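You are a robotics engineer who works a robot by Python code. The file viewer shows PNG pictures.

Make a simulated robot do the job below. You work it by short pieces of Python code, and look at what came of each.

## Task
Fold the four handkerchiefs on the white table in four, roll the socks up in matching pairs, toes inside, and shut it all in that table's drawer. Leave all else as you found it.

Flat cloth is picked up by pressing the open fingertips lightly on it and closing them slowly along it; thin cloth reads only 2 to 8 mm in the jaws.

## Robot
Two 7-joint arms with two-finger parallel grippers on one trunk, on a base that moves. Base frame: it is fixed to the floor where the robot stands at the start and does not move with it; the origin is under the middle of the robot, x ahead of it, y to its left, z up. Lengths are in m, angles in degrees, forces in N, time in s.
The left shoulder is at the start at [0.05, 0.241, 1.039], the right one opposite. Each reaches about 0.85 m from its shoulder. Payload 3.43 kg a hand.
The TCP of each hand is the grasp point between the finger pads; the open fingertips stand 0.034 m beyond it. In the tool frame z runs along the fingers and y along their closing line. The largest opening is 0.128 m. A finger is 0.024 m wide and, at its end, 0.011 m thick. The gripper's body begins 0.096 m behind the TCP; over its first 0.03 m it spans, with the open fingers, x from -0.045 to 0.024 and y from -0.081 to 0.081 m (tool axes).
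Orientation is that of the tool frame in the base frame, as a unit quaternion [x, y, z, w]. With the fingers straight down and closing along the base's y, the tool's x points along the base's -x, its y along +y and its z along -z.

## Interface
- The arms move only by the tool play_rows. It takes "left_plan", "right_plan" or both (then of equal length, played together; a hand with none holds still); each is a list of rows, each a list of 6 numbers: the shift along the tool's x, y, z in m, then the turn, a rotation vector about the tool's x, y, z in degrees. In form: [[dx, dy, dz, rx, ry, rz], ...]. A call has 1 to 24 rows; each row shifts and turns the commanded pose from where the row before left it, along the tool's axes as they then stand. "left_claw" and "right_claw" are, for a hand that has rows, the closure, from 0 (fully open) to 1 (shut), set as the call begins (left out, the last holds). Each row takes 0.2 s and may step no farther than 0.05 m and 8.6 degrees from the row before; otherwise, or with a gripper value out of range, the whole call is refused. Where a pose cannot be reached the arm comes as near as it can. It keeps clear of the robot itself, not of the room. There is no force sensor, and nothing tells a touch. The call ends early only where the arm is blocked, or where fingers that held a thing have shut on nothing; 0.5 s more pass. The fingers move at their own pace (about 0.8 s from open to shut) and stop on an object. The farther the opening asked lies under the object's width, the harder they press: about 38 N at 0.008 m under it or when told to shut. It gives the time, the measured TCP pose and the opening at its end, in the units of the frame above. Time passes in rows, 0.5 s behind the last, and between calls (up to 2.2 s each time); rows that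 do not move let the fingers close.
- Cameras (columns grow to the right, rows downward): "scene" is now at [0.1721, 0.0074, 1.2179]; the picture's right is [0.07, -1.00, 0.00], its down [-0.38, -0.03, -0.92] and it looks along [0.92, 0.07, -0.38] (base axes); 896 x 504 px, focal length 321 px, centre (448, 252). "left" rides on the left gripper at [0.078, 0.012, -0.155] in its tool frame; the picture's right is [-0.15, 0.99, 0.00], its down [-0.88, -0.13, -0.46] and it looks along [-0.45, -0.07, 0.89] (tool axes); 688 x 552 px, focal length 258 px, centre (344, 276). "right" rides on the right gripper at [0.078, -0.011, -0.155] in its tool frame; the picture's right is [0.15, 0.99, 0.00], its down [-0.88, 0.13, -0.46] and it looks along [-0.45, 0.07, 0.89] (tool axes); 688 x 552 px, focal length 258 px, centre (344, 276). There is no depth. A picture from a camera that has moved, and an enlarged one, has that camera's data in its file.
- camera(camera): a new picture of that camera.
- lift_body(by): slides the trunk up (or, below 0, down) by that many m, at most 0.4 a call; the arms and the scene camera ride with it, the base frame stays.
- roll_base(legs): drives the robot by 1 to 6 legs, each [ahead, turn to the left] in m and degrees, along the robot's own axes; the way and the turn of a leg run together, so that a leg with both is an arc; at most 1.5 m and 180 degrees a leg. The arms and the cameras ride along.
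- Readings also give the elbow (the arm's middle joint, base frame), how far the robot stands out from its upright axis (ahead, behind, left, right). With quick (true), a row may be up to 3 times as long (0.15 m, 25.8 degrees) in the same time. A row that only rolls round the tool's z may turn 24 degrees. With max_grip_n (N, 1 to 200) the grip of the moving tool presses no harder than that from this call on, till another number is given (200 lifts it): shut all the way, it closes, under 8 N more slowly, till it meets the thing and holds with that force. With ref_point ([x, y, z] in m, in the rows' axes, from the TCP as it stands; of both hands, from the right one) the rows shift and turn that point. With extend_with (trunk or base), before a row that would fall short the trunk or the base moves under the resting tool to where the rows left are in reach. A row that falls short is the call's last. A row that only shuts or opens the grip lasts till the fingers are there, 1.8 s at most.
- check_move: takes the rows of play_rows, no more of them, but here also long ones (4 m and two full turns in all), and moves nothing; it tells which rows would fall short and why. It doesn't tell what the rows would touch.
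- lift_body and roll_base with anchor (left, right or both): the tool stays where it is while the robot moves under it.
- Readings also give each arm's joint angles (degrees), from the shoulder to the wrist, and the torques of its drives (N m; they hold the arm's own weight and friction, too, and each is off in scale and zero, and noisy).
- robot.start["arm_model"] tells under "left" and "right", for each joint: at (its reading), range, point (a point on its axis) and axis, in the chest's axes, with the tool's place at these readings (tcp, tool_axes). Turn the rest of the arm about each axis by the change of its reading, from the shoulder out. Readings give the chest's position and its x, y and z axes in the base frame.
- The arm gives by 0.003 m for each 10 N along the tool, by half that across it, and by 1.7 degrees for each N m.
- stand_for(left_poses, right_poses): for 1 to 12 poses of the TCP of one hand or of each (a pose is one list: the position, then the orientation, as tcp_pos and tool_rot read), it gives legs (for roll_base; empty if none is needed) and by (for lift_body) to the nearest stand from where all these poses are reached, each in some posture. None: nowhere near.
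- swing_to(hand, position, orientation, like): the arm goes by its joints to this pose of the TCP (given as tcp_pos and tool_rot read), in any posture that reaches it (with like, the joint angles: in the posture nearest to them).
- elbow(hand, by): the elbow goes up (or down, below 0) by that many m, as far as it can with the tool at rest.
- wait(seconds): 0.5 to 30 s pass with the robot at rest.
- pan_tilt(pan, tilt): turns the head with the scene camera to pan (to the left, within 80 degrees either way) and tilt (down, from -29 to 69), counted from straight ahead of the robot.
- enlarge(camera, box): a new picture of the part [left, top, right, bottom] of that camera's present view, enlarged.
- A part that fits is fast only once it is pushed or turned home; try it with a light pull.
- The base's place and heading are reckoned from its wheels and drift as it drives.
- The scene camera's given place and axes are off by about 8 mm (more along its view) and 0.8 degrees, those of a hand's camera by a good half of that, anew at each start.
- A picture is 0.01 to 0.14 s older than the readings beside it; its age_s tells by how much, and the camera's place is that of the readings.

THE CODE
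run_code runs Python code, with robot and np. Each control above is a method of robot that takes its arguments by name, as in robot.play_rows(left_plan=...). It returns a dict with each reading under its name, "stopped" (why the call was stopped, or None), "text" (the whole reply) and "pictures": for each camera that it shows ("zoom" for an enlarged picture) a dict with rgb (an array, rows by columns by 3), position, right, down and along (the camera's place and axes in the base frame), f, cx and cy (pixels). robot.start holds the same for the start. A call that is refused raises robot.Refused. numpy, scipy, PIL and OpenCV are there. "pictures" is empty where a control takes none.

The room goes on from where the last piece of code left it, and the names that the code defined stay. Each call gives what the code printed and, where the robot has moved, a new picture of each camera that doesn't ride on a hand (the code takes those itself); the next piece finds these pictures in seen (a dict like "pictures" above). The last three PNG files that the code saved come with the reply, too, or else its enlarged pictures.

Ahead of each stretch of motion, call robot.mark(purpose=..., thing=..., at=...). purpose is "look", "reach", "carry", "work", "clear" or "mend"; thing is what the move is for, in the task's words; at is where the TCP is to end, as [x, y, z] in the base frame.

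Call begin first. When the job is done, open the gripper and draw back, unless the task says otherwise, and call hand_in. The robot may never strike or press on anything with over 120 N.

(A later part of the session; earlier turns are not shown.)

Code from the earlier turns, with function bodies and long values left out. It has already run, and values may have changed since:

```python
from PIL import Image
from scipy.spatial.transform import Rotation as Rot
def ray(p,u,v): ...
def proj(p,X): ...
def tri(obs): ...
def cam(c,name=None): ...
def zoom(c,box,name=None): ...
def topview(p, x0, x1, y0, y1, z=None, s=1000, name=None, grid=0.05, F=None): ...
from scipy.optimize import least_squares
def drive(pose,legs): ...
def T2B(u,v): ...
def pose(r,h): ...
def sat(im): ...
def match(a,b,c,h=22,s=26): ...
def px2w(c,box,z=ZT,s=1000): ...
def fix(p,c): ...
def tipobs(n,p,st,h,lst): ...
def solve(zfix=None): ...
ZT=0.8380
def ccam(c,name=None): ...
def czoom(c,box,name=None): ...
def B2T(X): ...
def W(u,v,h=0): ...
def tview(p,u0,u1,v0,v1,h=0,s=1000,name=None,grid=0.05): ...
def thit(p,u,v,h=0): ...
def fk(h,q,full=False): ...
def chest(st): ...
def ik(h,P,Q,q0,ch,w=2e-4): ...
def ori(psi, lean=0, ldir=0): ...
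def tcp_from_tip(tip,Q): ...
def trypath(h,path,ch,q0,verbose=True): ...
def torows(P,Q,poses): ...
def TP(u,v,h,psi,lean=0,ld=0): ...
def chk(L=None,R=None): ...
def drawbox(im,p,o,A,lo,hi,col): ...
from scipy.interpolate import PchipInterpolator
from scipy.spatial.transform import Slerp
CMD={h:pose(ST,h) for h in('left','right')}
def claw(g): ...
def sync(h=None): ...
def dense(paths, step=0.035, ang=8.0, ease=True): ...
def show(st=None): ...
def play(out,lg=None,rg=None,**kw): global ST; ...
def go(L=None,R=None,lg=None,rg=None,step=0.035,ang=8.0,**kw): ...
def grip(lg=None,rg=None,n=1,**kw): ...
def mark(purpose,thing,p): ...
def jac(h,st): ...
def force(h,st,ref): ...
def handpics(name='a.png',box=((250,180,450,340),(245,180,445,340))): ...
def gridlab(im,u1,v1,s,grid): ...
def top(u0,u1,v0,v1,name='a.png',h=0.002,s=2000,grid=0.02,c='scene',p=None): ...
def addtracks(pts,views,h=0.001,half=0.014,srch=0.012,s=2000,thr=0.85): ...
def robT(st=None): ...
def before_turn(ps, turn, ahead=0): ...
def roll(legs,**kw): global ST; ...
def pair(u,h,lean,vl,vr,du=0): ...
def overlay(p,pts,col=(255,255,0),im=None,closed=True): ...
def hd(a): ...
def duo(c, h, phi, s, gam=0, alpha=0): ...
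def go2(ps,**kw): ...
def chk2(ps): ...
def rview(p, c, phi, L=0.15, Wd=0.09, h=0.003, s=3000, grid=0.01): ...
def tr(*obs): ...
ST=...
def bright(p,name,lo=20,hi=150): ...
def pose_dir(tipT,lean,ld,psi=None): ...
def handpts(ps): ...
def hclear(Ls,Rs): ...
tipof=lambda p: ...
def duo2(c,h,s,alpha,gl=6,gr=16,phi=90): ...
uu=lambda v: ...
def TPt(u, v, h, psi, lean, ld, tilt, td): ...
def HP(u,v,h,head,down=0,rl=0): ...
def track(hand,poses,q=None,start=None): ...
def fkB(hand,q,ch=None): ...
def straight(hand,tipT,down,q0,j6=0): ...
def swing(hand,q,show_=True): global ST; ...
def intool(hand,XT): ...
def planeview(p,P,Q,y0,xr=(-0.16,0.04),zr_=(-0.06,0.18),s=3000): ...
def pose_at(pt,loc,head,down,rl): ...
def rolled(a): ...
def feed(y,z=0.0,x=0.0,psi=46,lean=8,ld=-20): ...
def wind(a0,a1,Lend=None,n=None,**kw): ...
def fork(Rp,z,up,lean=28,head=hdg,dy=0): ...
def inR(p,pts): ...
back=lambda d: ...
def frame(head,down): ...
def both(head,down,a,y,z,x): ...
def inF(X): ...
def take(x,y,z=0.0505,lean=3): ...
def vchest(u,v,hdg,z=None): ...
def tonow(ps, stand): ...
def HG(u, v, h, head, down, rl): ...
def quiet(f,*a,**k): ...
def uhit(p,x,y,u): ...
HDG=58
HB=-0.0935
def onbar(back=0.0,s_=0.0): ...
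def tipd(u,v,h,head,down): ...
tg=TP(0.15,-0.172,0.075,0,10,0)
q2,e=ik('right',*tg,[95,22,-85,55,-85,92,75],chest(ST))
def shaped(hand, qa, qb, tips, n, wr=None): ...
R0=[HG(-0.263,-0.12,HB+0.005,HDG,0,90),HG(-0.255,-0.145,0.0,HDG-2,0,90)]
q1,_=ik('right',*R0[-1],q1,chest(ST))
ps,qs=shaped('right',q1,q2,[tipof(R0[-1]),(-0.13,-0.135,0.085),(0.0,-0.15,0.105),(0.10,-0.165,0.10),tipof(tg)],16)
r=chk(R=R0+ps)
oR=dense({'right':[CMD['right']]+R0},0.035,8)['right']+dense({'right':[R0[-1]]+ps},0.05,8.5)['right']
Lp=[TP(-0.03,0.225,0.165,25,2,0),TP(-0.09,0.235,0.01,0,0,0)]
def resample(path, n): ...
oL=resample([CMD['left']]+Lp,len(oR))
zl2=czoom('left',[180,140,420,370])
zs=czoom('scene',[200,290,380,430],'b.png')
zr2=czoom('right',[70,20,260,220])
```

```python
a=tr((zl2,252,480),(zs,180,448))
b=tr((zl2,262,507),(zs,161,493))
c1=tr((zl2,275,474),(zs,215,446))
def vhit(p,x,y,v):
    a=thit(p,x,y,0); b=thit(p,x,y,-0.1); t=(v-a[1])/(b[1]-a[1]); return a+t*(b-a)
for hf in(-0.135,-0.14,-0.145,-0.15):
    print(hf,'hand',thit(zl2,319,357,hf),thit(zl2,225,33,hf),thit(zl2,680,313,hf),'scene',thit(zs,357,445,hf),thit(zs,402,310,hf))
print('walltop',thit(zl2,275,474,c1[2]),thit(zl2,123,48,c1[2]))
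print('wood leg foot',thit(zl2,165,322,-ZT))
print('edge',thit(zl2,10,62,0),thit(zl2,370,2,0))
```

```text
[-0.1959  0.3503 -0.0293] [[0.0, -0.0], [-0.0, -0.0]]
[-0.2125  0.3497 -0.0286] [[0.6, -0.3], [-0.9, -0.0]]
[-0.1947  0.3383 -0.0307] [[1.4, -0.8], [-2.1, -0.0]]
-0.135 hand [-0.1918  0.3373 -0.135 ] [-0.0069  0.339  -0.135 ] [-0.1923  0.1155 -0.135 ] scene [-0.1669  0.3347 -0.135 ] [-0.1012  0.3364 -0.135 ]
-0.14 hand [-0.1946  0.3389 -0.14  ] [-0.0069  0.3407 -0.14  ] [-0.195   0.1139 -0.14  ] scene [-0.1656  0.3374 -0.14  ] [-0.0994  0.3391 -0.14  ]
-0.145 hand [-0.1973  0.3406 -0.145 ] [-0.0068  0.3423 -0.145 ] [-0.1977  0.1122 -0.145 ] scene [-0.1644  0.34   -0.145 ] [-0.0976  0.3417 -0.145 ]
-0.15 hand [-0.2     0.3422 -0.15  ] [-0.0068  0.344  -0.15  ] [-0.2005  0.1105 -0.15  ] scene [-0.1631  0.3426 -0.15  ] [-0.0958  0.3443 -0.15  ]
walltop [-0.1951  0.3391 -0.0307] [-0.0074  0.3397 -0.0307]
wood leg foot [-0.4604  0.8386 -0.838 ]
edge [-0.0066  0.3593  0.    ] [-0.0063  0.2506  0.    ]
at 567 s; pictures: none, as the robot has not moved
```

```python
HF=-0.140
print(thit(zs,467,310,0.03),thit(zs,467,310,0.022))
uo=-0.108
Lp=[TP(uo+0.004,0.222,-0.06,0,9,-90),TP(uo,0.228,-0.099,0,15,-90),TP(uo,0.258,-0.116,0,14,-90),TP(uo,0.282,-0.126,0,11,-90),TP(uo,0.295,-0.131,0,9,-90)]
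r=chk(L=Lp); assert 'every row' in r['text']
for p_ in Lp[-3:]:
    hp=np.array([B2T(x) for x in handpts(p_)]); print(hp[:18][:,2].min().round(3),hp[:18,0].max().round(3),hp[18:26,2].min().round(3))
mark('carry','orange sock roll',Lp[-1])
go(L=Lp,step=[0.028,0.018,0.012,0.01,0.007])
show()
zs=czoom('scene',[220,310,380,420]); bright(zs,'a.png',3,130)
zl2=czoom('left',[230,170,460,370]); bright(zl2,'b.png',3,110)
```

```text
[-0.161   0.2244  0.03  ] [-0.1581  0.2282  0.022 ]
every row is in reach
-0.009 -0.084 0.041
-0.014 -0.084 0.034
-0.015 -0.084 0.031
left tip [-0.1079  0.2949 -0.1303] gap 0.0095 err mm [ 0.2 -0.   0.7] q [84, 60, -124, 106, -99, 46, 48] tq [9.07, 1.06, 3.95, 1.33]
right tip [ 0.1459 -0.17    0.0735] gap 0.0437 err mm [-4.3  1.5 -1.5] q [105, 22, -122, 65, -72, 65, 37] tq [17.65, -1.2, 4.45, -3.03]
t 570.0 stopped None chest z 1.188
at 570 s; pictures: scene, a.png, b.png
```

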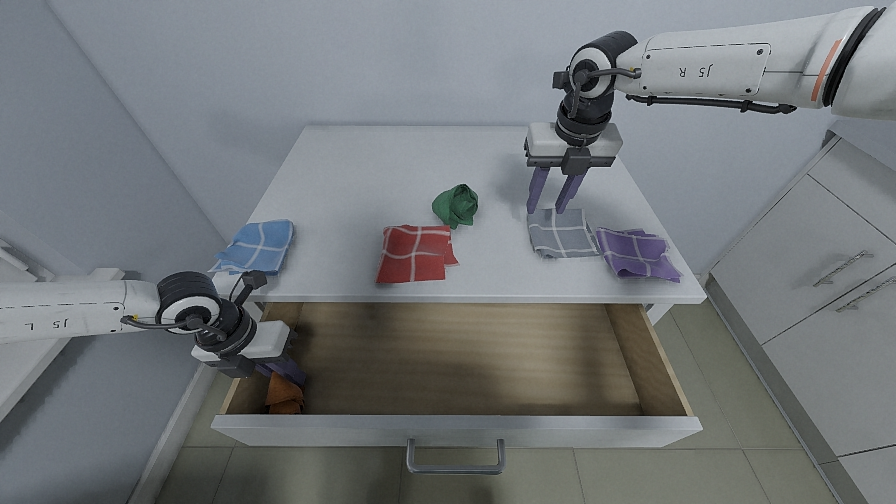

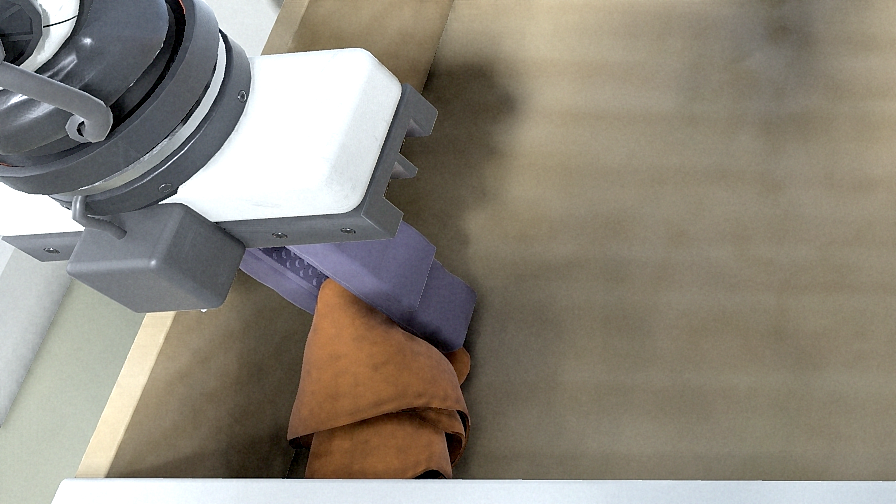

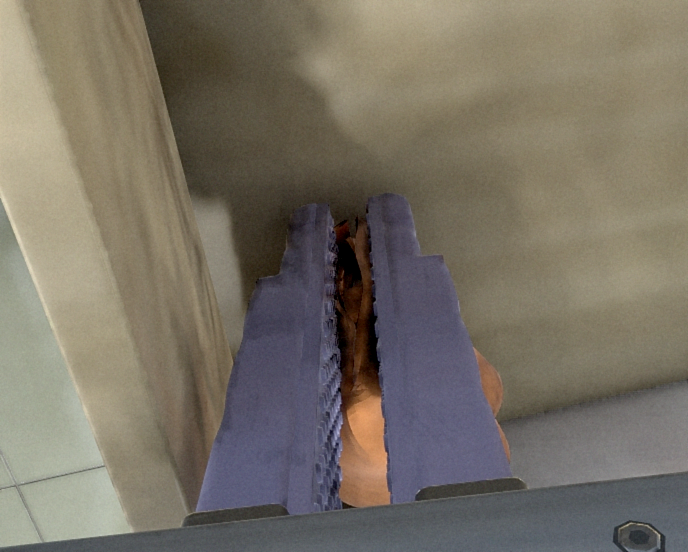

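```python
P,Q=pose(ST,'left')
def intoolplane(p,x,y,xt=0.012):
    a=W(*thit(p,x,y,-0.05)); o=np.array(p['position']); a=Q.inv().apply(a-P); o=Q.inv().apply(o-P); t=(xt-o[0])/(a[0]-o[0]); return o+t*(a-o)
for x,y in[(198,510),(258,280),(290,212),(342,505),(510,475),(388,500)]:
    pt=intoolplane(zl2,x,y); print(np.round(pt,4),np.round(B2T(P+Q.apply(pt)),4))
print(thit(zl2,60,345,-0.03),thit(zl2,190,190,HF))
```

```text
[ 0.012  -0.0221 -0.0825] [-0.0956  0.3353 -0.0188]
[ 0.012  -0.0215 -0.012 ] [-0.0958  0.3234 -0.0883]
[ 0.012  -0.017   0.0288] [-0.096   0.3125 -0.1279]
[ 0.012  -0.0023 -0.0845] [-0.0955  0.316  -0.0137]
[ 0.012   0.0202 -0.0823] [-0.0954  0.2935 -0.0123]
[ 0.012   0.0038 -0.0845] [-0.0955  0.31   -0.0127]
[-0.0724  0.3487 -0.03  ] [-0.0884  0.3387 -0.14  ]
at 570 s; pictures: none, as the robot has not moved
```

```python
mark('clear','orange sock roll',TP(uo+0.035,0.294,-0.128,0))
go(L=[TP(uo,0.2945,-0.131,0,4,-90)],ang=3)
go(L=[TP(uo,0.294,-0.131,0,0,-90)],lg=0.022,ang=2,max_grip_n=200)
grip(lg=0.040,n=1)
show()
zs=czoom('scene',[220,310,380,420]); bright(zs,'a.png',3,130)
zl2=czoom('left',[230,170,460,370]); bright(zl2,'b.png',3,110)
```

```text
left tip [-0.1079  0.295  -0.1304] gap 0.0395 err mm [-0.1  0.9  0.6] q [85, 54, -125, 109, -108, 54, 62] tq [9.7, 0.22, 4.47, 1.0]
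right tip [ 0.146  -0.1699  0.0736] gap 0.0437 err mm [-4.2  1.6 -1.4] q [105, 22, -122, 65, -72, 65, 37] tq [17.51, -0.72, 4.97, -3.26]
t 573.8 stopped None chest z 1.1879
at 575 s; pictures: scene, a.png, b.png
```

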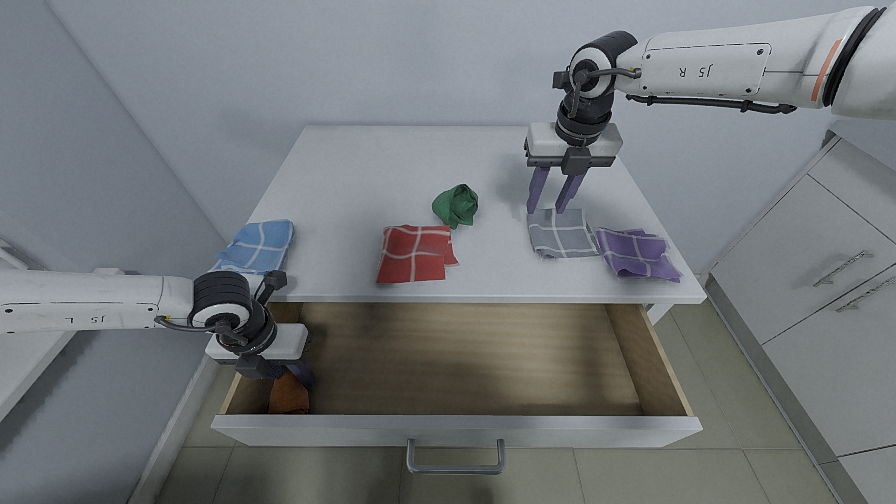

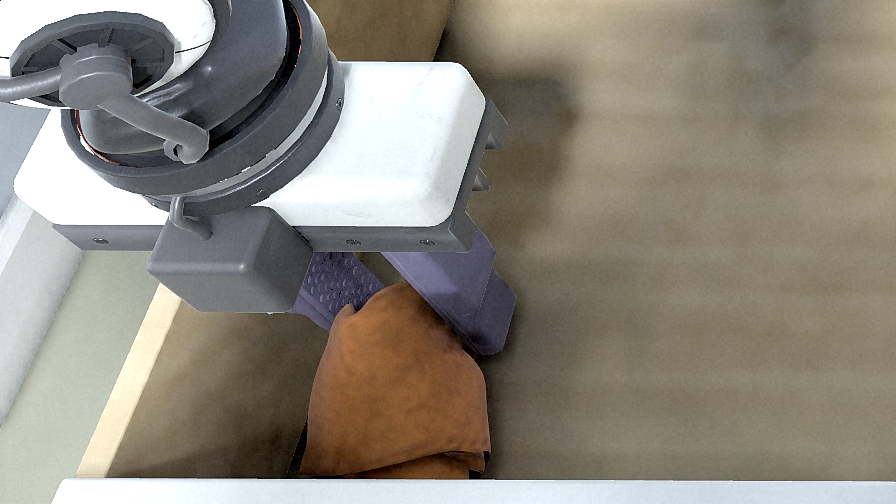

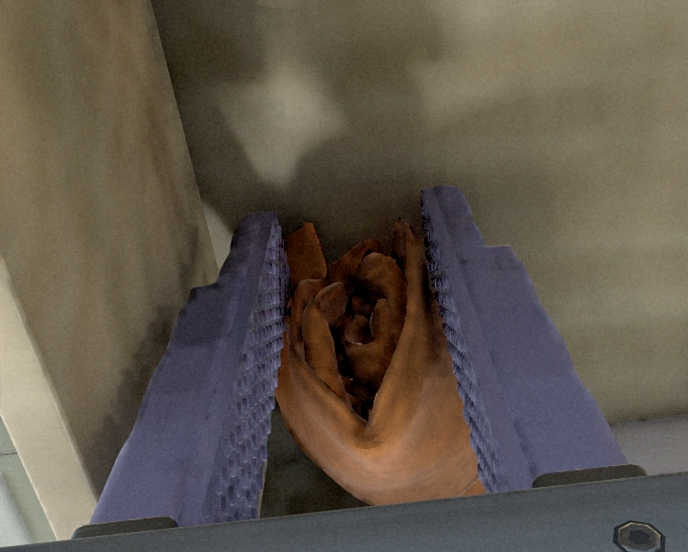

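```python
go(L=[TP(uo+0.002,0.288,-0.1305,0)],step=0.006)
grip(lg=0.05,n=1)
go(L=[TP(uo+0.03,0.288,-0.128,0),TP(uo+0.04,0.285,-0.085,0)],step=[0.008,0.018])
show()
zs=czoom('scene',[220,310,380,420]); bright(zs,'a.png',3,130)
zl2=czoom('left',[230,170,460,370]); bright(zl2,'b.png',3,110)
```

```text
left tip [-0.0682  0.2851 -0.0847] gap 0.0496 err mm [-0.3 -0.1  0.3] q [89, 52, -120, 106, -100, 60, 57] tq [10.8, -0.8, 5.28, 0.42]
right tip [ 0.146  -0.17    0.0735] gap 0.0437 err mm [-4.2  1.5 -1.5] q [105, 22, -122, 65, -72, 65, 37] tq [18.43, -0.27, 5.49, -2.38]
t 578.5 stopped None chest z 1.1879
at 579 s; pictures: scene, a.png, b.png
```

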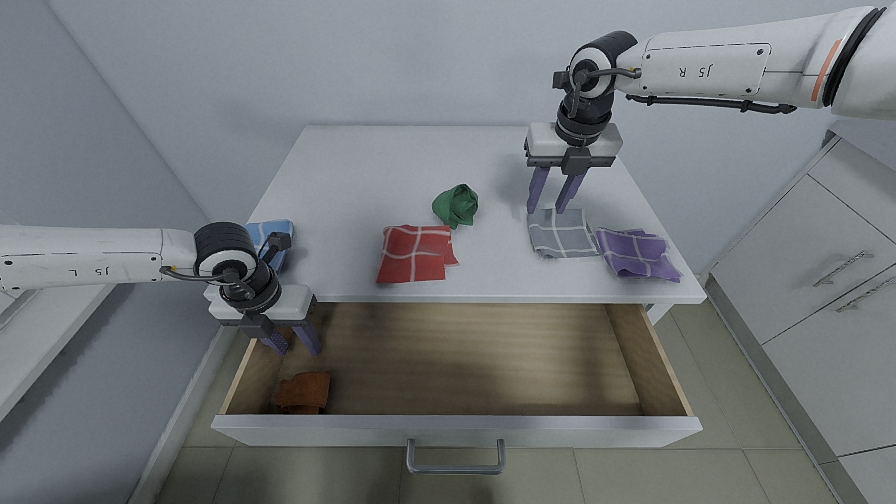

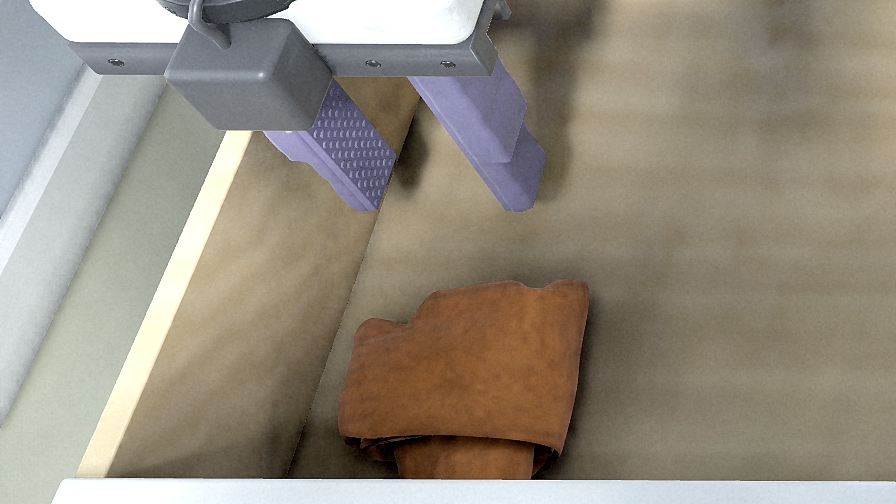

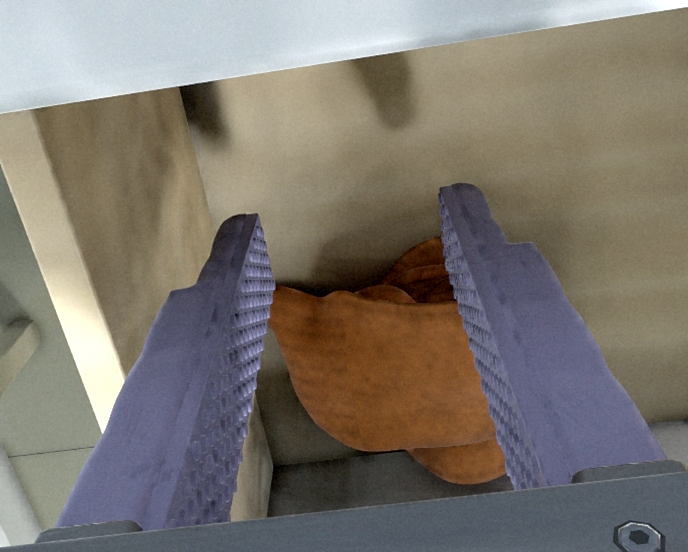

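```python
zs=czoom('scene',[255,360,355,420]); bright(zs,'a.png',0,100)
zl2=czoom('left',[300,235,420,345]); bright(zl2,'b.png',0,80)
pr=ccam('right'); print(proj(pr,W(-0.14,0.29,-0.12)))
for x,y in[(0,0)]: pass
```

```text
[ 43.1149 354.8321]
at 579 s; pictures: a.png, b.png
```

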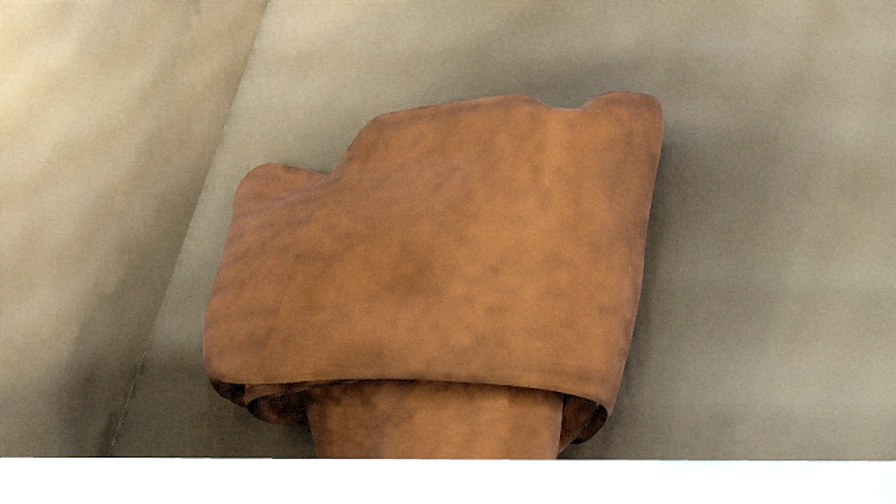

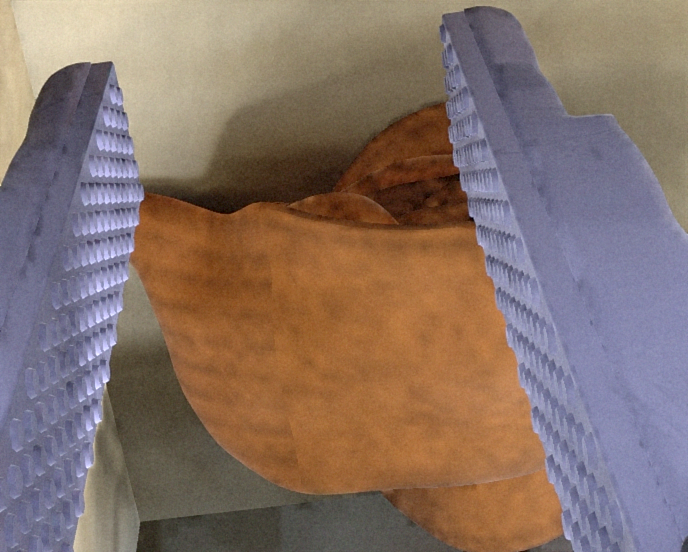

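```python
zr2=czoom('right',[300,160,480,320]); bright(zr2,'a.png',10,170)
top(0.06,0.25,-0.32,-0.12,'b.png',h=0.006,s=3500,p=zr2)
for ln in(10,14,18):
    r=chk(R=[TP(0.155,-0.172,0.04,0,ln,0),TP(0.155,-0.172,0.005,0,ln,0)])
r=chk(L=[TP(-0.05,0.22,0.03,0,5,0),TP(0.09,0.13,0.05,0,10,0),TP(0.093,0.13,0.005,0,10,0)])
```

```text
every row is in reach
every row is in reach
every row is in reach
every row is in reach
at 579 s; pictures: scene, a.png, b.png
```

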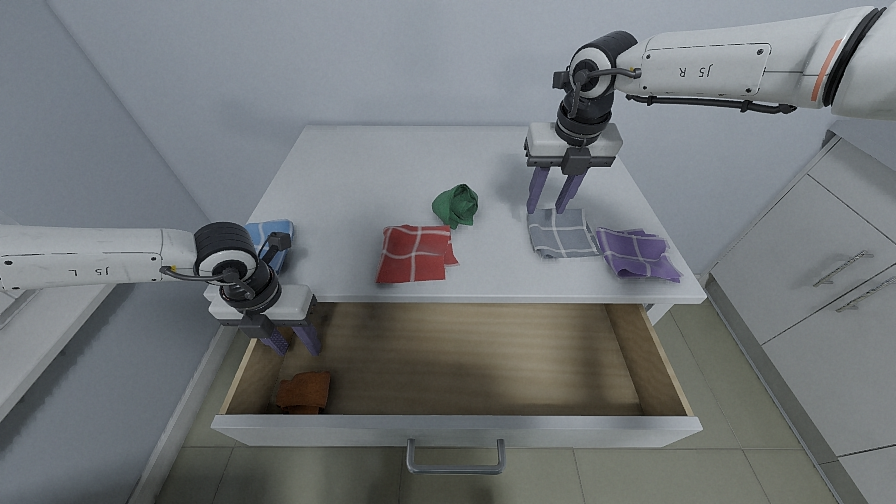

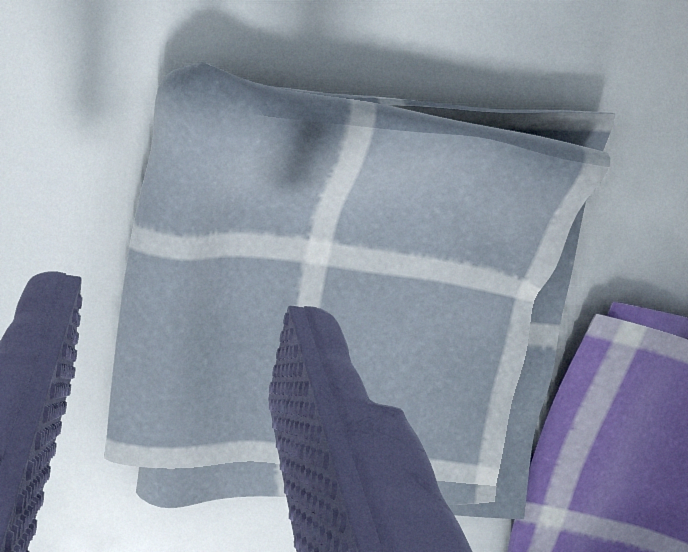

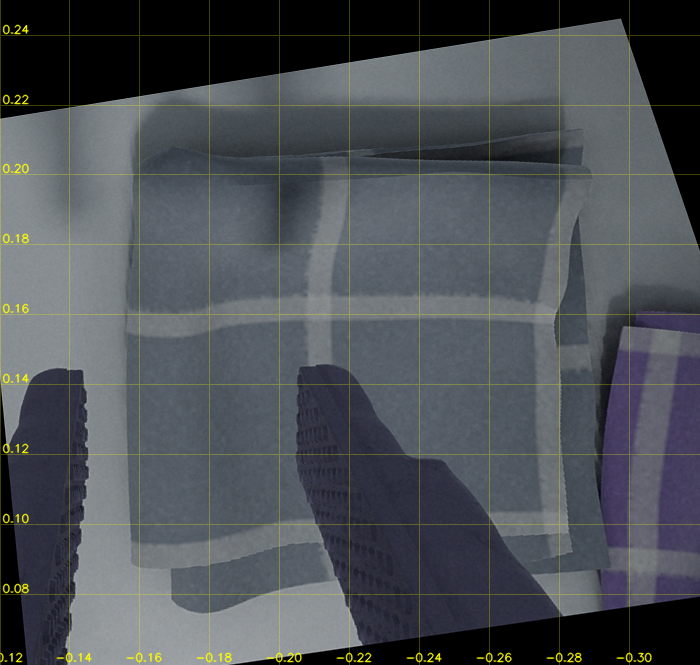

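```python
gG=TP(0.146,-0.172,0.005,0,11,0)
Lp=[TP(-0.058,0.255,0.0,0,4,0),TP(0.0,0.19,0.055,0,8,0),TP(0.088,0.131,0.05,0,10,0)]
oL=dense({'left':[CMD['left']]+Lp},0.035,8)['left']
oR=resample([CMD['right'],TP(0.146,-0.172,0.03,0,11,0),gG],len(oL))
mark('reach','grey handkerchief',gG)
play({'left':oL,'right':oR},lg=0.044)
show()
zr2=czoom('right',[250,150,480,340]); bright(zr2,'a.png',10,170)
zl2=czoom('left',[270,140,540,360]); top(0.0,0.19,-0.03,0.18,'b.png',h=0.006,s=3500,p=zl2)
zl3=czoom('left',[170,300,310,380]); bright(zl3,'c.png',3,100)
```

```text
left tip [0.0882 0.1313 0.0494] gap 0.0437 err mm [ 0.4  0.5 -0.6] q [98, 23, -108, 80, -88, 71, 57] tq [15.28, -0.08, 5.56, -1.17]
right tip [ 0.1419 -0.169   0.0063] gap 0.0437 err mm [-4.4  2.5  1.3] q [99, 22, -124, 66, -76, 58, 40] tq [15.33, -1.67, 3.92, -1.77]
t 581.2 stopped None chest z 1.1877
at 581 s; pictures: scene, a.png, b.png, c.png
```

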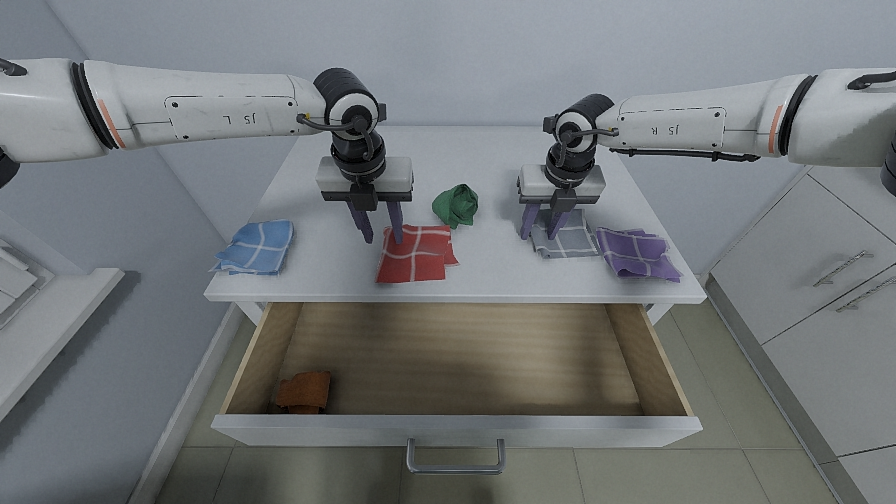

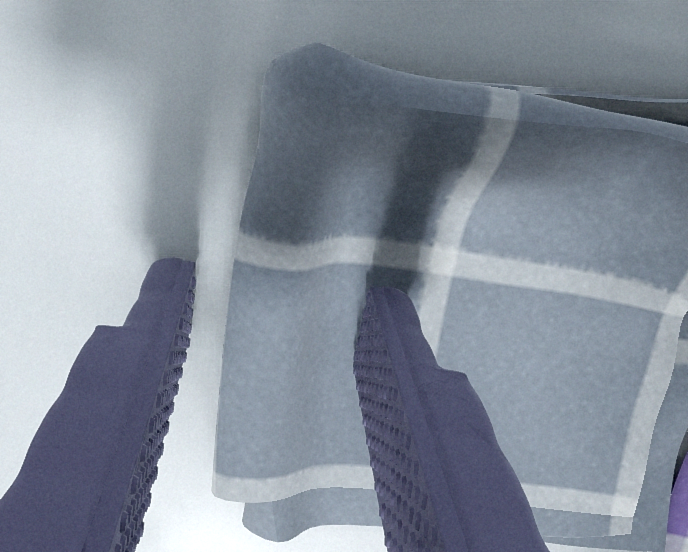

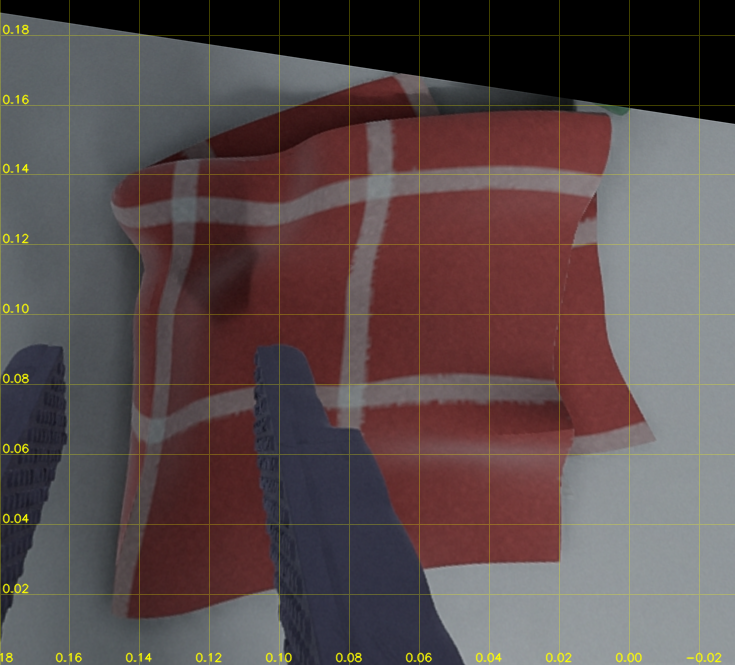

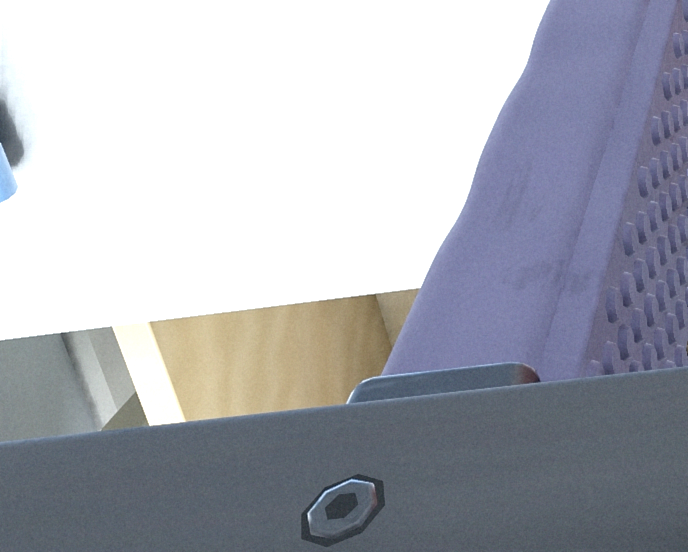

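```python
P,Q=pose(ST,'right'); print((Q*CMD['right'][1].inv()).as_rotvec(degrees=True))
for sg in(1,-1):
    for x in(-0.012,0.012): print(np.round(B2T(P+Q.apply([x,sg*0.022,0.034])),4))
P,Q=pose(ST,'left'); print((Q*CMD['left'][1].inv()).as_rotvec(degrees=True))
```

```text
[ 0.1254 -0.1425  0.5218]
[ 0.1303 -0.1911  0.004 ]
[ 0.1538 -0.1909  0.0086]
[ 0.1299 -0.1471  0.0041]
[ 0.1534 -0.1469  0.0087]
[-0.2484  0.3494 -0.2074]
at 581 s; pictures: none, as the robot has not moved
```

```python
sync('right')
gG=TP(0.143,-0.170,0.0048,0,11,0); gRd=TP(0.087,0.129,0.0048,0,10,0)
mark('reach','red handkerchief',gRd)
oL=resample([CMD['left'],gRd],4); oR=resample([CMD['right'],gG],4)
play({'left':oL,'right':oR})
show()
go(L=[gRd]*24,R=[gG]*24,lg=0.0,rg=0.0,max_grip_n=22)
show()
zr2=czoom('right',[230,140,480,340]); zl2=czoom('left',[240,140,490,340])
Image.fromarray(np.hstack([bright(zl2,None,5,150),bright(zr2,None,10,170)])).save('a.png')
z=czoom('scene',[350,180,630,300],'b.png')
```

```text
left tip [0.0869 0.1297 0.0064] gap 0.0434 err mm [-0.1  0.9  1.6] q [93, 22, -110, 79, -92, 67, 58] tq [12.98, -1.22, 5.16, -0.22]
right tip [ 0.1429 -0.1698  0.006 ] gap 0.0437 err mm [0.1 0.3 1.2] q [99, 21, -124, 65, -76, 58, 40] tq [13.56, -1.29, 3.42, -2.53]
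t 582.4 stopped None chest z 1.1878
left tip [0.0872 0.129  0.0064] gap 0.0025 err mm [0.1 0.  1.6] q [93, 22, -110, 79, -92, 67, 59] tq [13.0, -0.43, 4.95, -0.47]
right tip [ 0.1436 -0.1698  0.0062] gap 0.0123 err mm [0.5 0.4 1.4] q [99, 21, -124, 65, -76, 58, 41] tq [13.64, -0.01, 2.91, -2.34]
t 586.3 stopped None chest z 1.1876
at 586 s; pictures: scene, a.png, b.png
```

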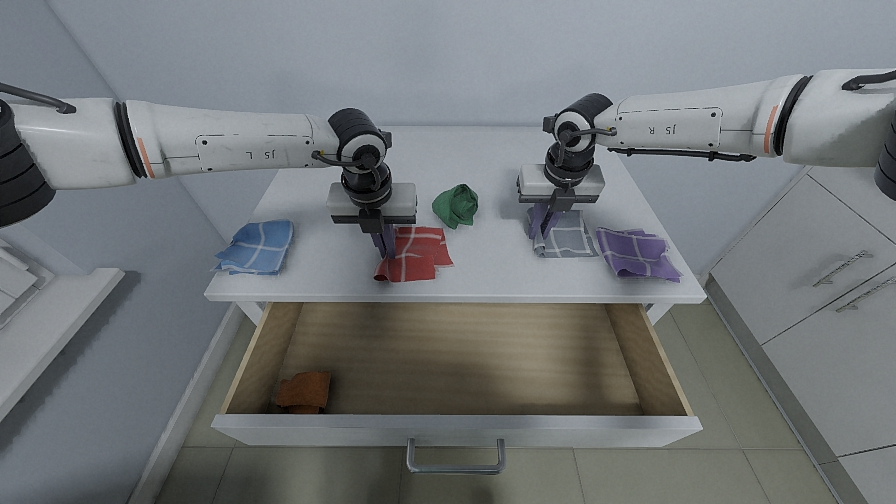

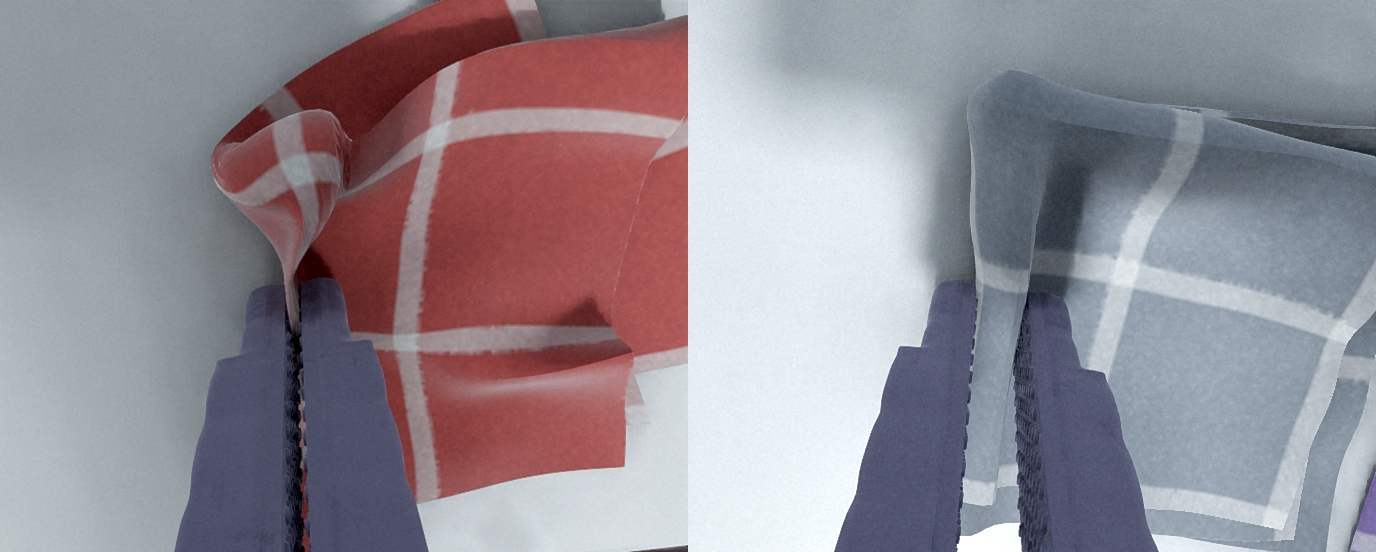

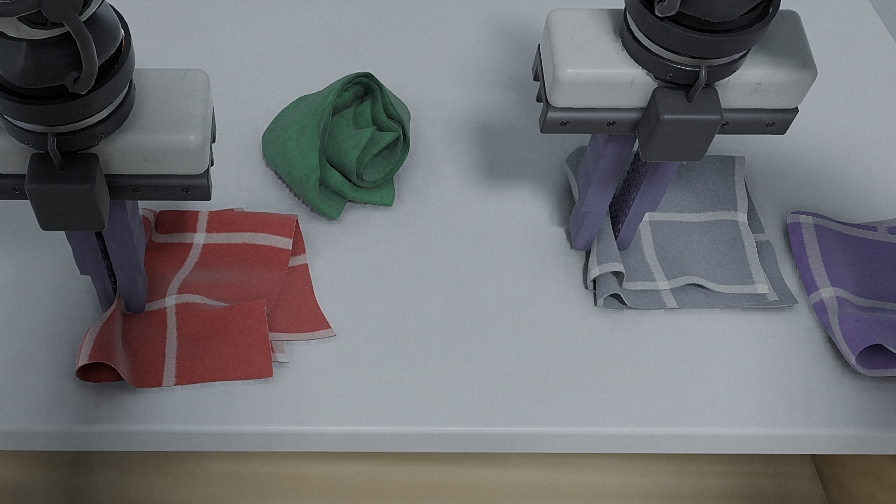

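```python
zr2=czoom('right',[230,140,480,340]); bright(zr2,'b.png',10,170)
go(R=[TP(0.143,-0.170,0.0056,0,11,0)]*6,rg=0.0,max_grip_n=30)
show()
zr2=czoom('right',[230,140,480,340]); bright(zr2,'a.png',10,170)
```

```text
left tip [0.0872 0.129  0.0064] gap 0.0025 err mm [0.1 0.  1.6] q [93, 22, -110, 79, -92, 67, 59] tq [13.04, -0.62, 4.6, -0.48]
right tip [ 0.1434 -0.1694  0.0072] gap 0.0112 err mm [0.3 0.8 1.6] q [99, 21, -124, 65, -76, 58, 41] tq [14.4, 0.91, 2.66, -1.65]
t 587.7 stopped None chest z 1.1876
at 588 s; pictures: scene, b.png, a.png
```

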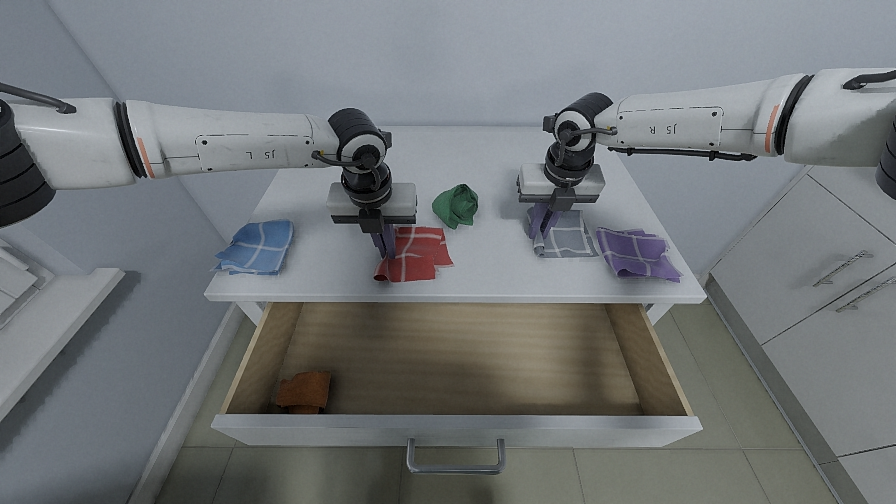

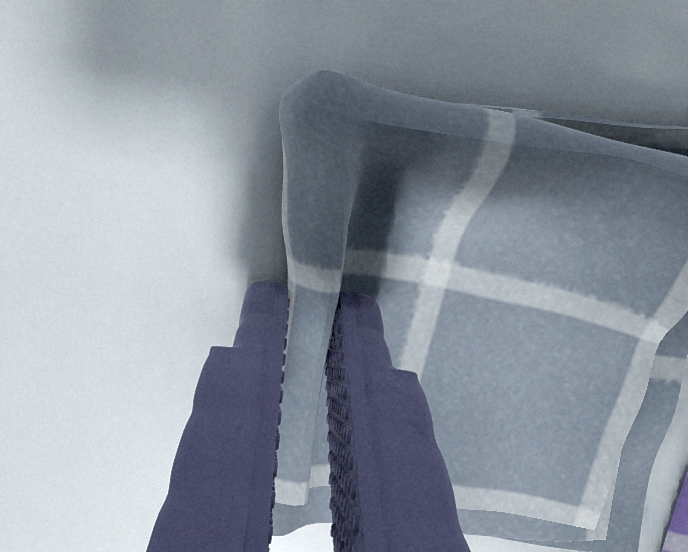

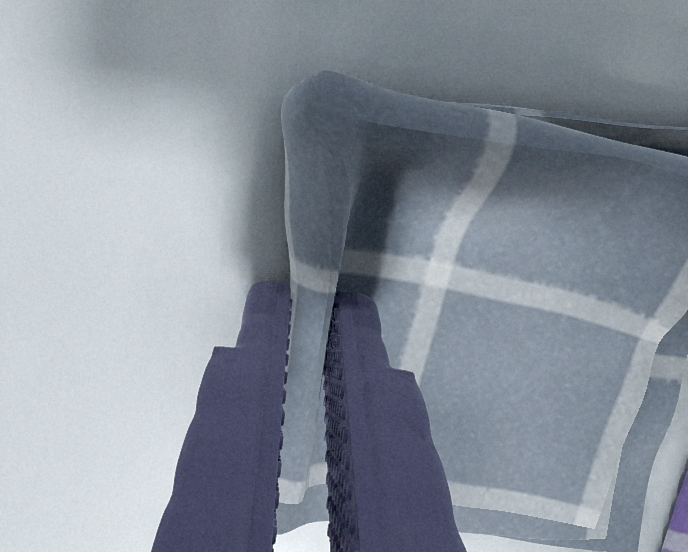

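```python
mark('carry','grey handkerchief',TP(-0.10,-0.225,HF+0.01,0,11,0))
go(L=[TP(0.085,0.122,0.02,0,10,0),TP(0.08,0.105,0.06,0,9,0)],R=[TP(0.143,-0.176,0.02,0,11,0),TP(0.14,-0.192,0.06,0,10,0)],step=[0.007,0.015])
show()
zr2=czoom('right',[230,140,480,340]); zl2=czoom('left',[240,140,490,340])
Image.fromarray(np.hstack([bright(zl2,None,5,150),bright(zr2,None,10,170)])).save('a.png')
z=czoom('scene',[350,170,630,300],'b.png')
```

```text
left tip [0.0805 0.1054 0.0602] gap 0.0025 err mm [0.5 0.3 0.2] q [98, 20, -106, 79, -88, 73, 60] tq [14.41, -0.08, 6.08, -1.33]
right tip [ 0.1404 -0.1932  0.0579] gap 0.0106 err mm [ 0.6 -1.  -2.1] q [104, 25, -122, 68, -74, 64, 37] tq [17.33, -1.5, 4.86, -2.86]
t 589.3 stopped None chest z 1.1876
at 589 s; pictures: scene, a.png, b.png
```

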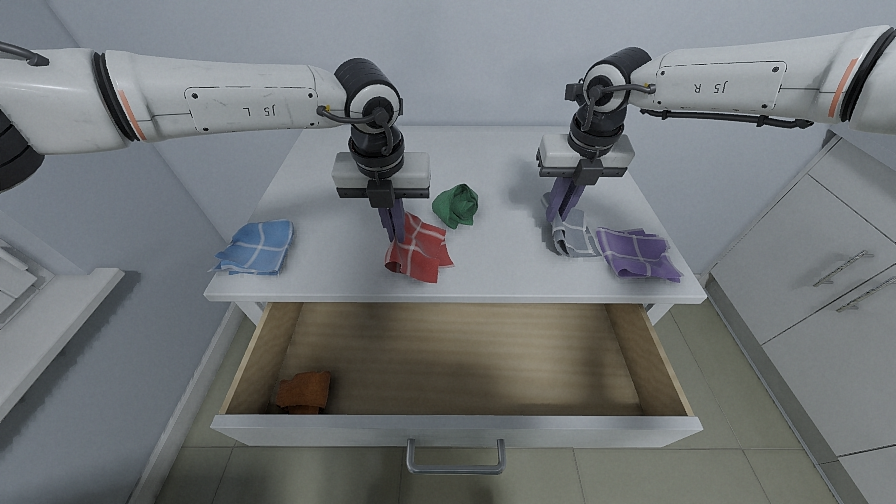

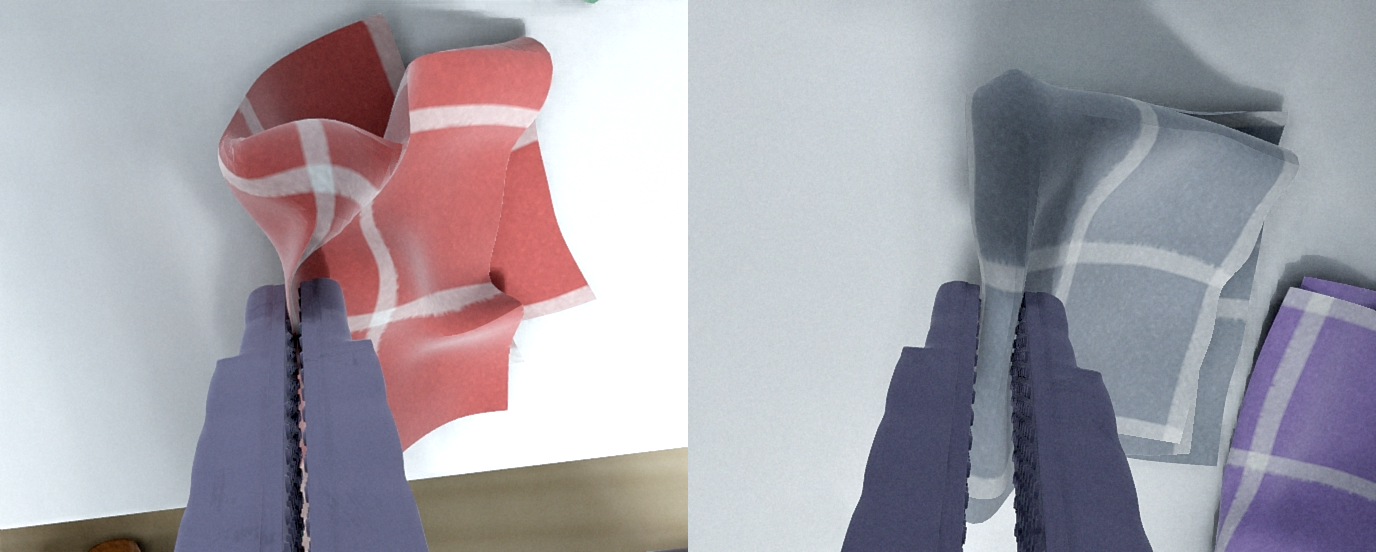

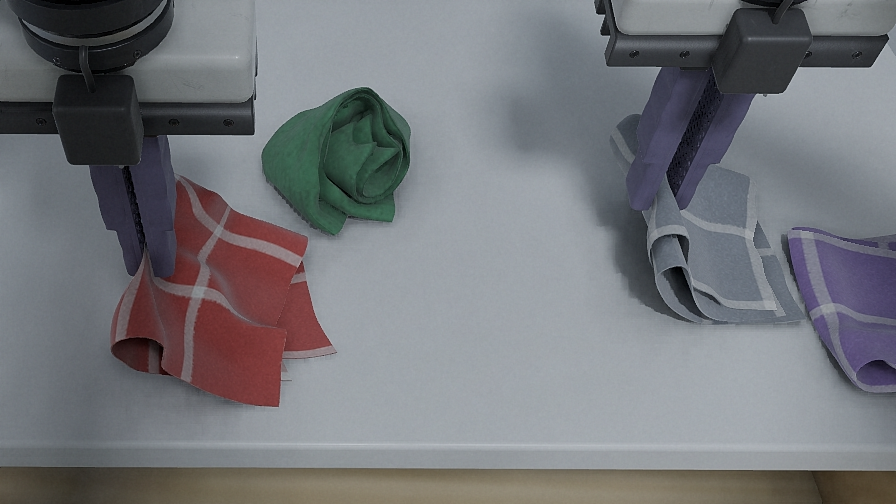

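```python
zl2=czoom('left',[310,140,450,260]); bright(zl2,'a.png',0,130)
pr=ccam('right'); g=proj(pr,W(0.09,0.07,0.02)); print(g)
zr2=czoom('right',[max(0,g[0]-90),g[1]-80,max(0,g[0]-90)+200,g[1]+80]); bright(zr2,'b.png',0,130)
z=czoom('scene',[375,205,465,290]); bright(z,'c.png',0,150)
```

```text
[ 39.1838 262.8517]
at 589 s; pictures: a.png, b.png, c.png
```

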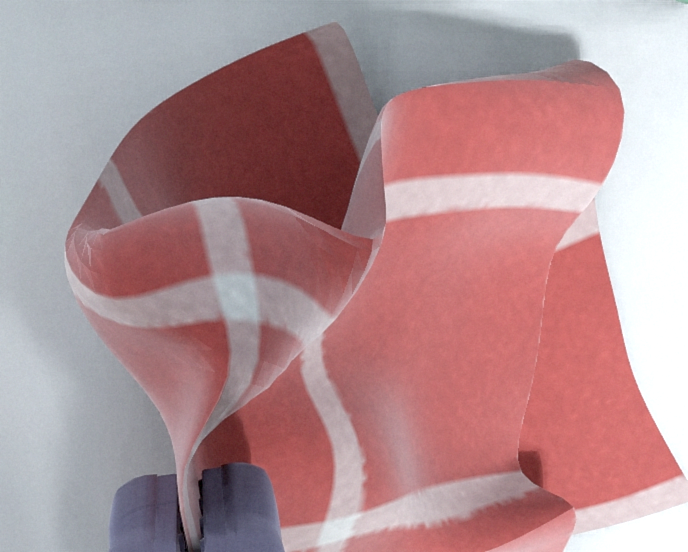

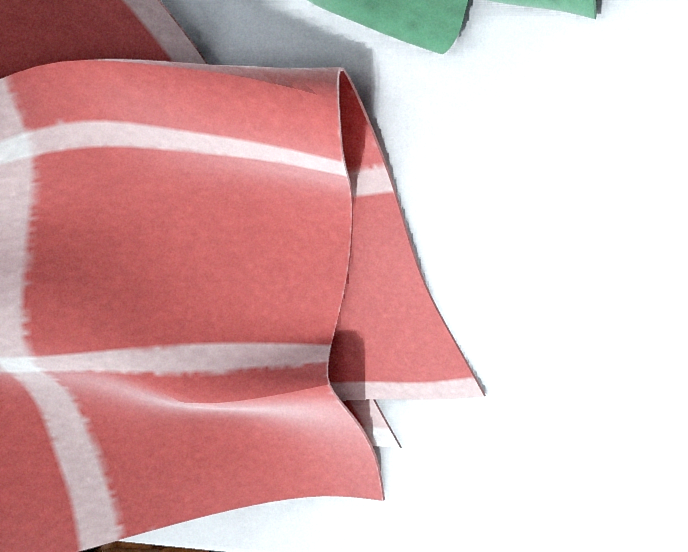

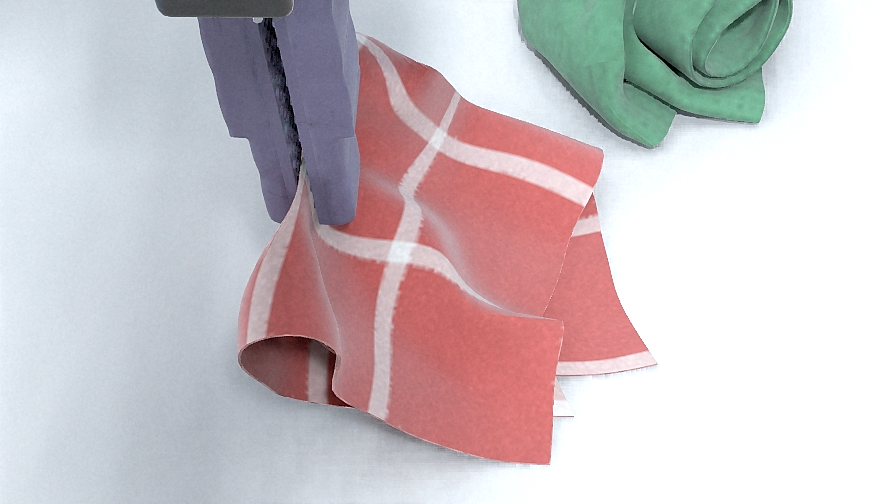

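```python
pr=ccam('right'); g=proj(pr,W(0.10,-0.36,0.01)); print(g)
zrP=czoom('right',[g[0]-85,g[1]-75,g[0]+95,g[1]+70]); bright(zrP,'a.png',0,130)
zsP=czoom('scene',[588,215,692,290]); bright(zsP,'b.png',0,170)
zsB=czoom('scene',[200,210,305,285]); bright(zsB,'c.png',0,190)
```

```text
[493.4652 306.5916]
at 589 s; pictures: a.png, b.png, c.png
```

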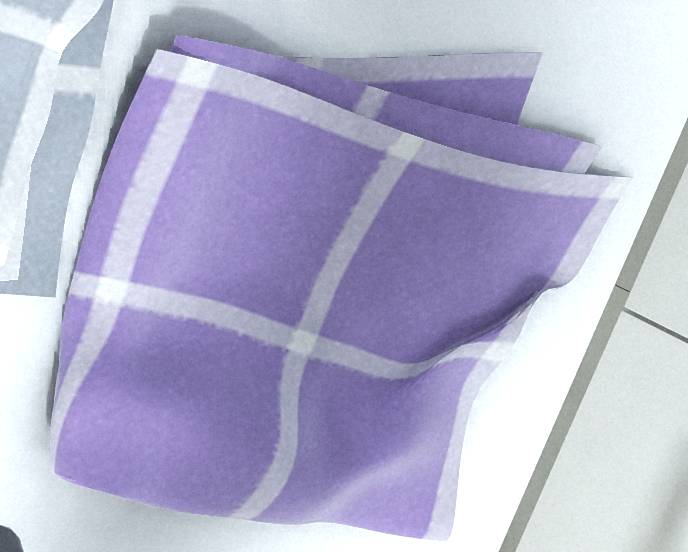

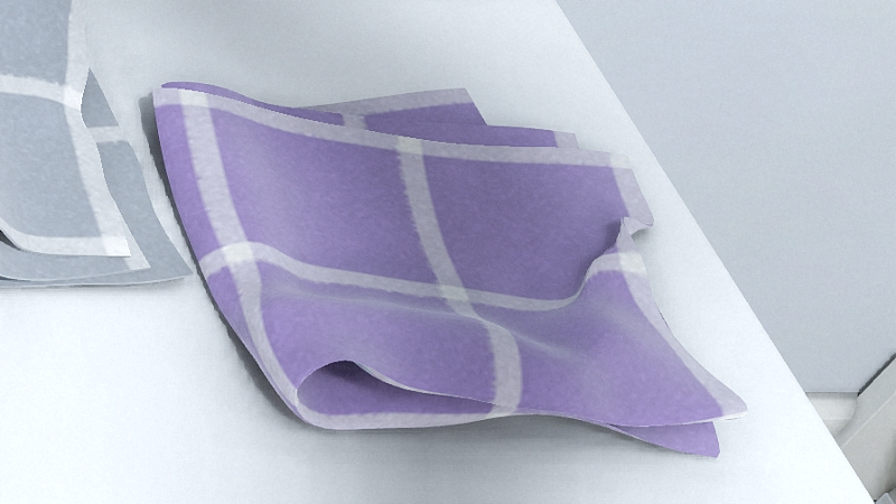

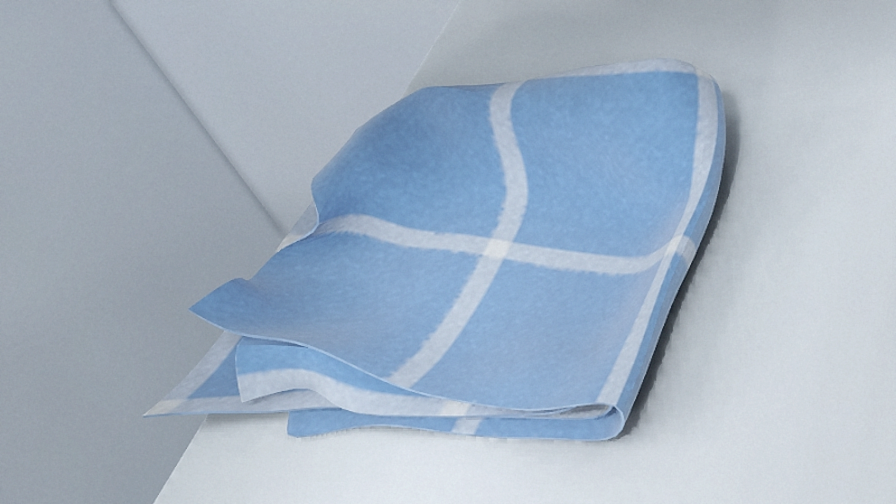

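```python
c1=tr((zrP,632,178),(zsP,624,155)); c2=tr((zrP,600,146),(zsP,573,134)); c3=tr((zrP,541,53),(zsP,466,89)); c4=tr((zrP,451,539),(zsP,747,412))
print(np.linalg.norm(c1-c3),thit(zsP,718,455,0.002))
for x,y,h in[(190,310,0.02),(242,402,0.008),(143,415,0.004),(289,435,0.002)]: print(thit(zsB,x,y,h))
```

```text
[ 0.1405 -0.4368  0.0033] [[-6.1, -1.2], [4.3, -2.2]]
[ 0.1481 -0.4236  0.0044] [[-4.7, -0.9], [3.3, -1.6]]
[ 0.1697 -0.3998  0.0021] [[-3.7, -0.7], [2.6, -1.2]]
[ 0.0311 -0.4151  0.0172] [[-6.3, -2.7], [6.3, -2.6]]
0.04716824457681943 [ 0.027 -0.412  0.002]
[0.0647 0.4541 0.02  ]
[0.0417 0.4349 0.008 ]
[0.0399 0.4637 0.004 ]
[0.035  0.4218 0.002 ]
at 589 s; pictures: none, as the robot has not moved
```

```python
go(L=[TP(0.07,0.075,0.11,0,8,0),TP(0.05,0.055,0.145,0,7,0)],R=[TP(0.13,-0.215,0.11,0,9,0),TP(0.11,-0.23,0.145,0,8,0)],step=[0.018,0.018])
show()
zr2=czoom('right',[230,140,480,340]); zl2=czoom('left',[240,140,490,340])
Image.fromarray(np.hstack([bright(zl2,None,5,150),bright(zr2,None,10,170)])).save('a.png')
z=czoom('scene',[370,160,650,300],'b.png')
```

```text
left tip [0.0504 0.0557 0.1449] gap 0.0025 err mm [ 0.2  0.6 -0.1] q [106, 14, -102, 79, -80, 83, 64] tq [14.07, 0.84, 5.89, -1.78]
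right tip [ 0.1107 -0.2302  0.1429] gap 0.0106 err mm [ 0.8 -0.1 -2.1] q [115, 33, -122, 74, -70, 74, 34] tq [16.13, -2.4, 5.68, -2.75]
t 591.0 stopped None chest z 1.1875
at 593 s; pictures: scene, a.png, b.png
```

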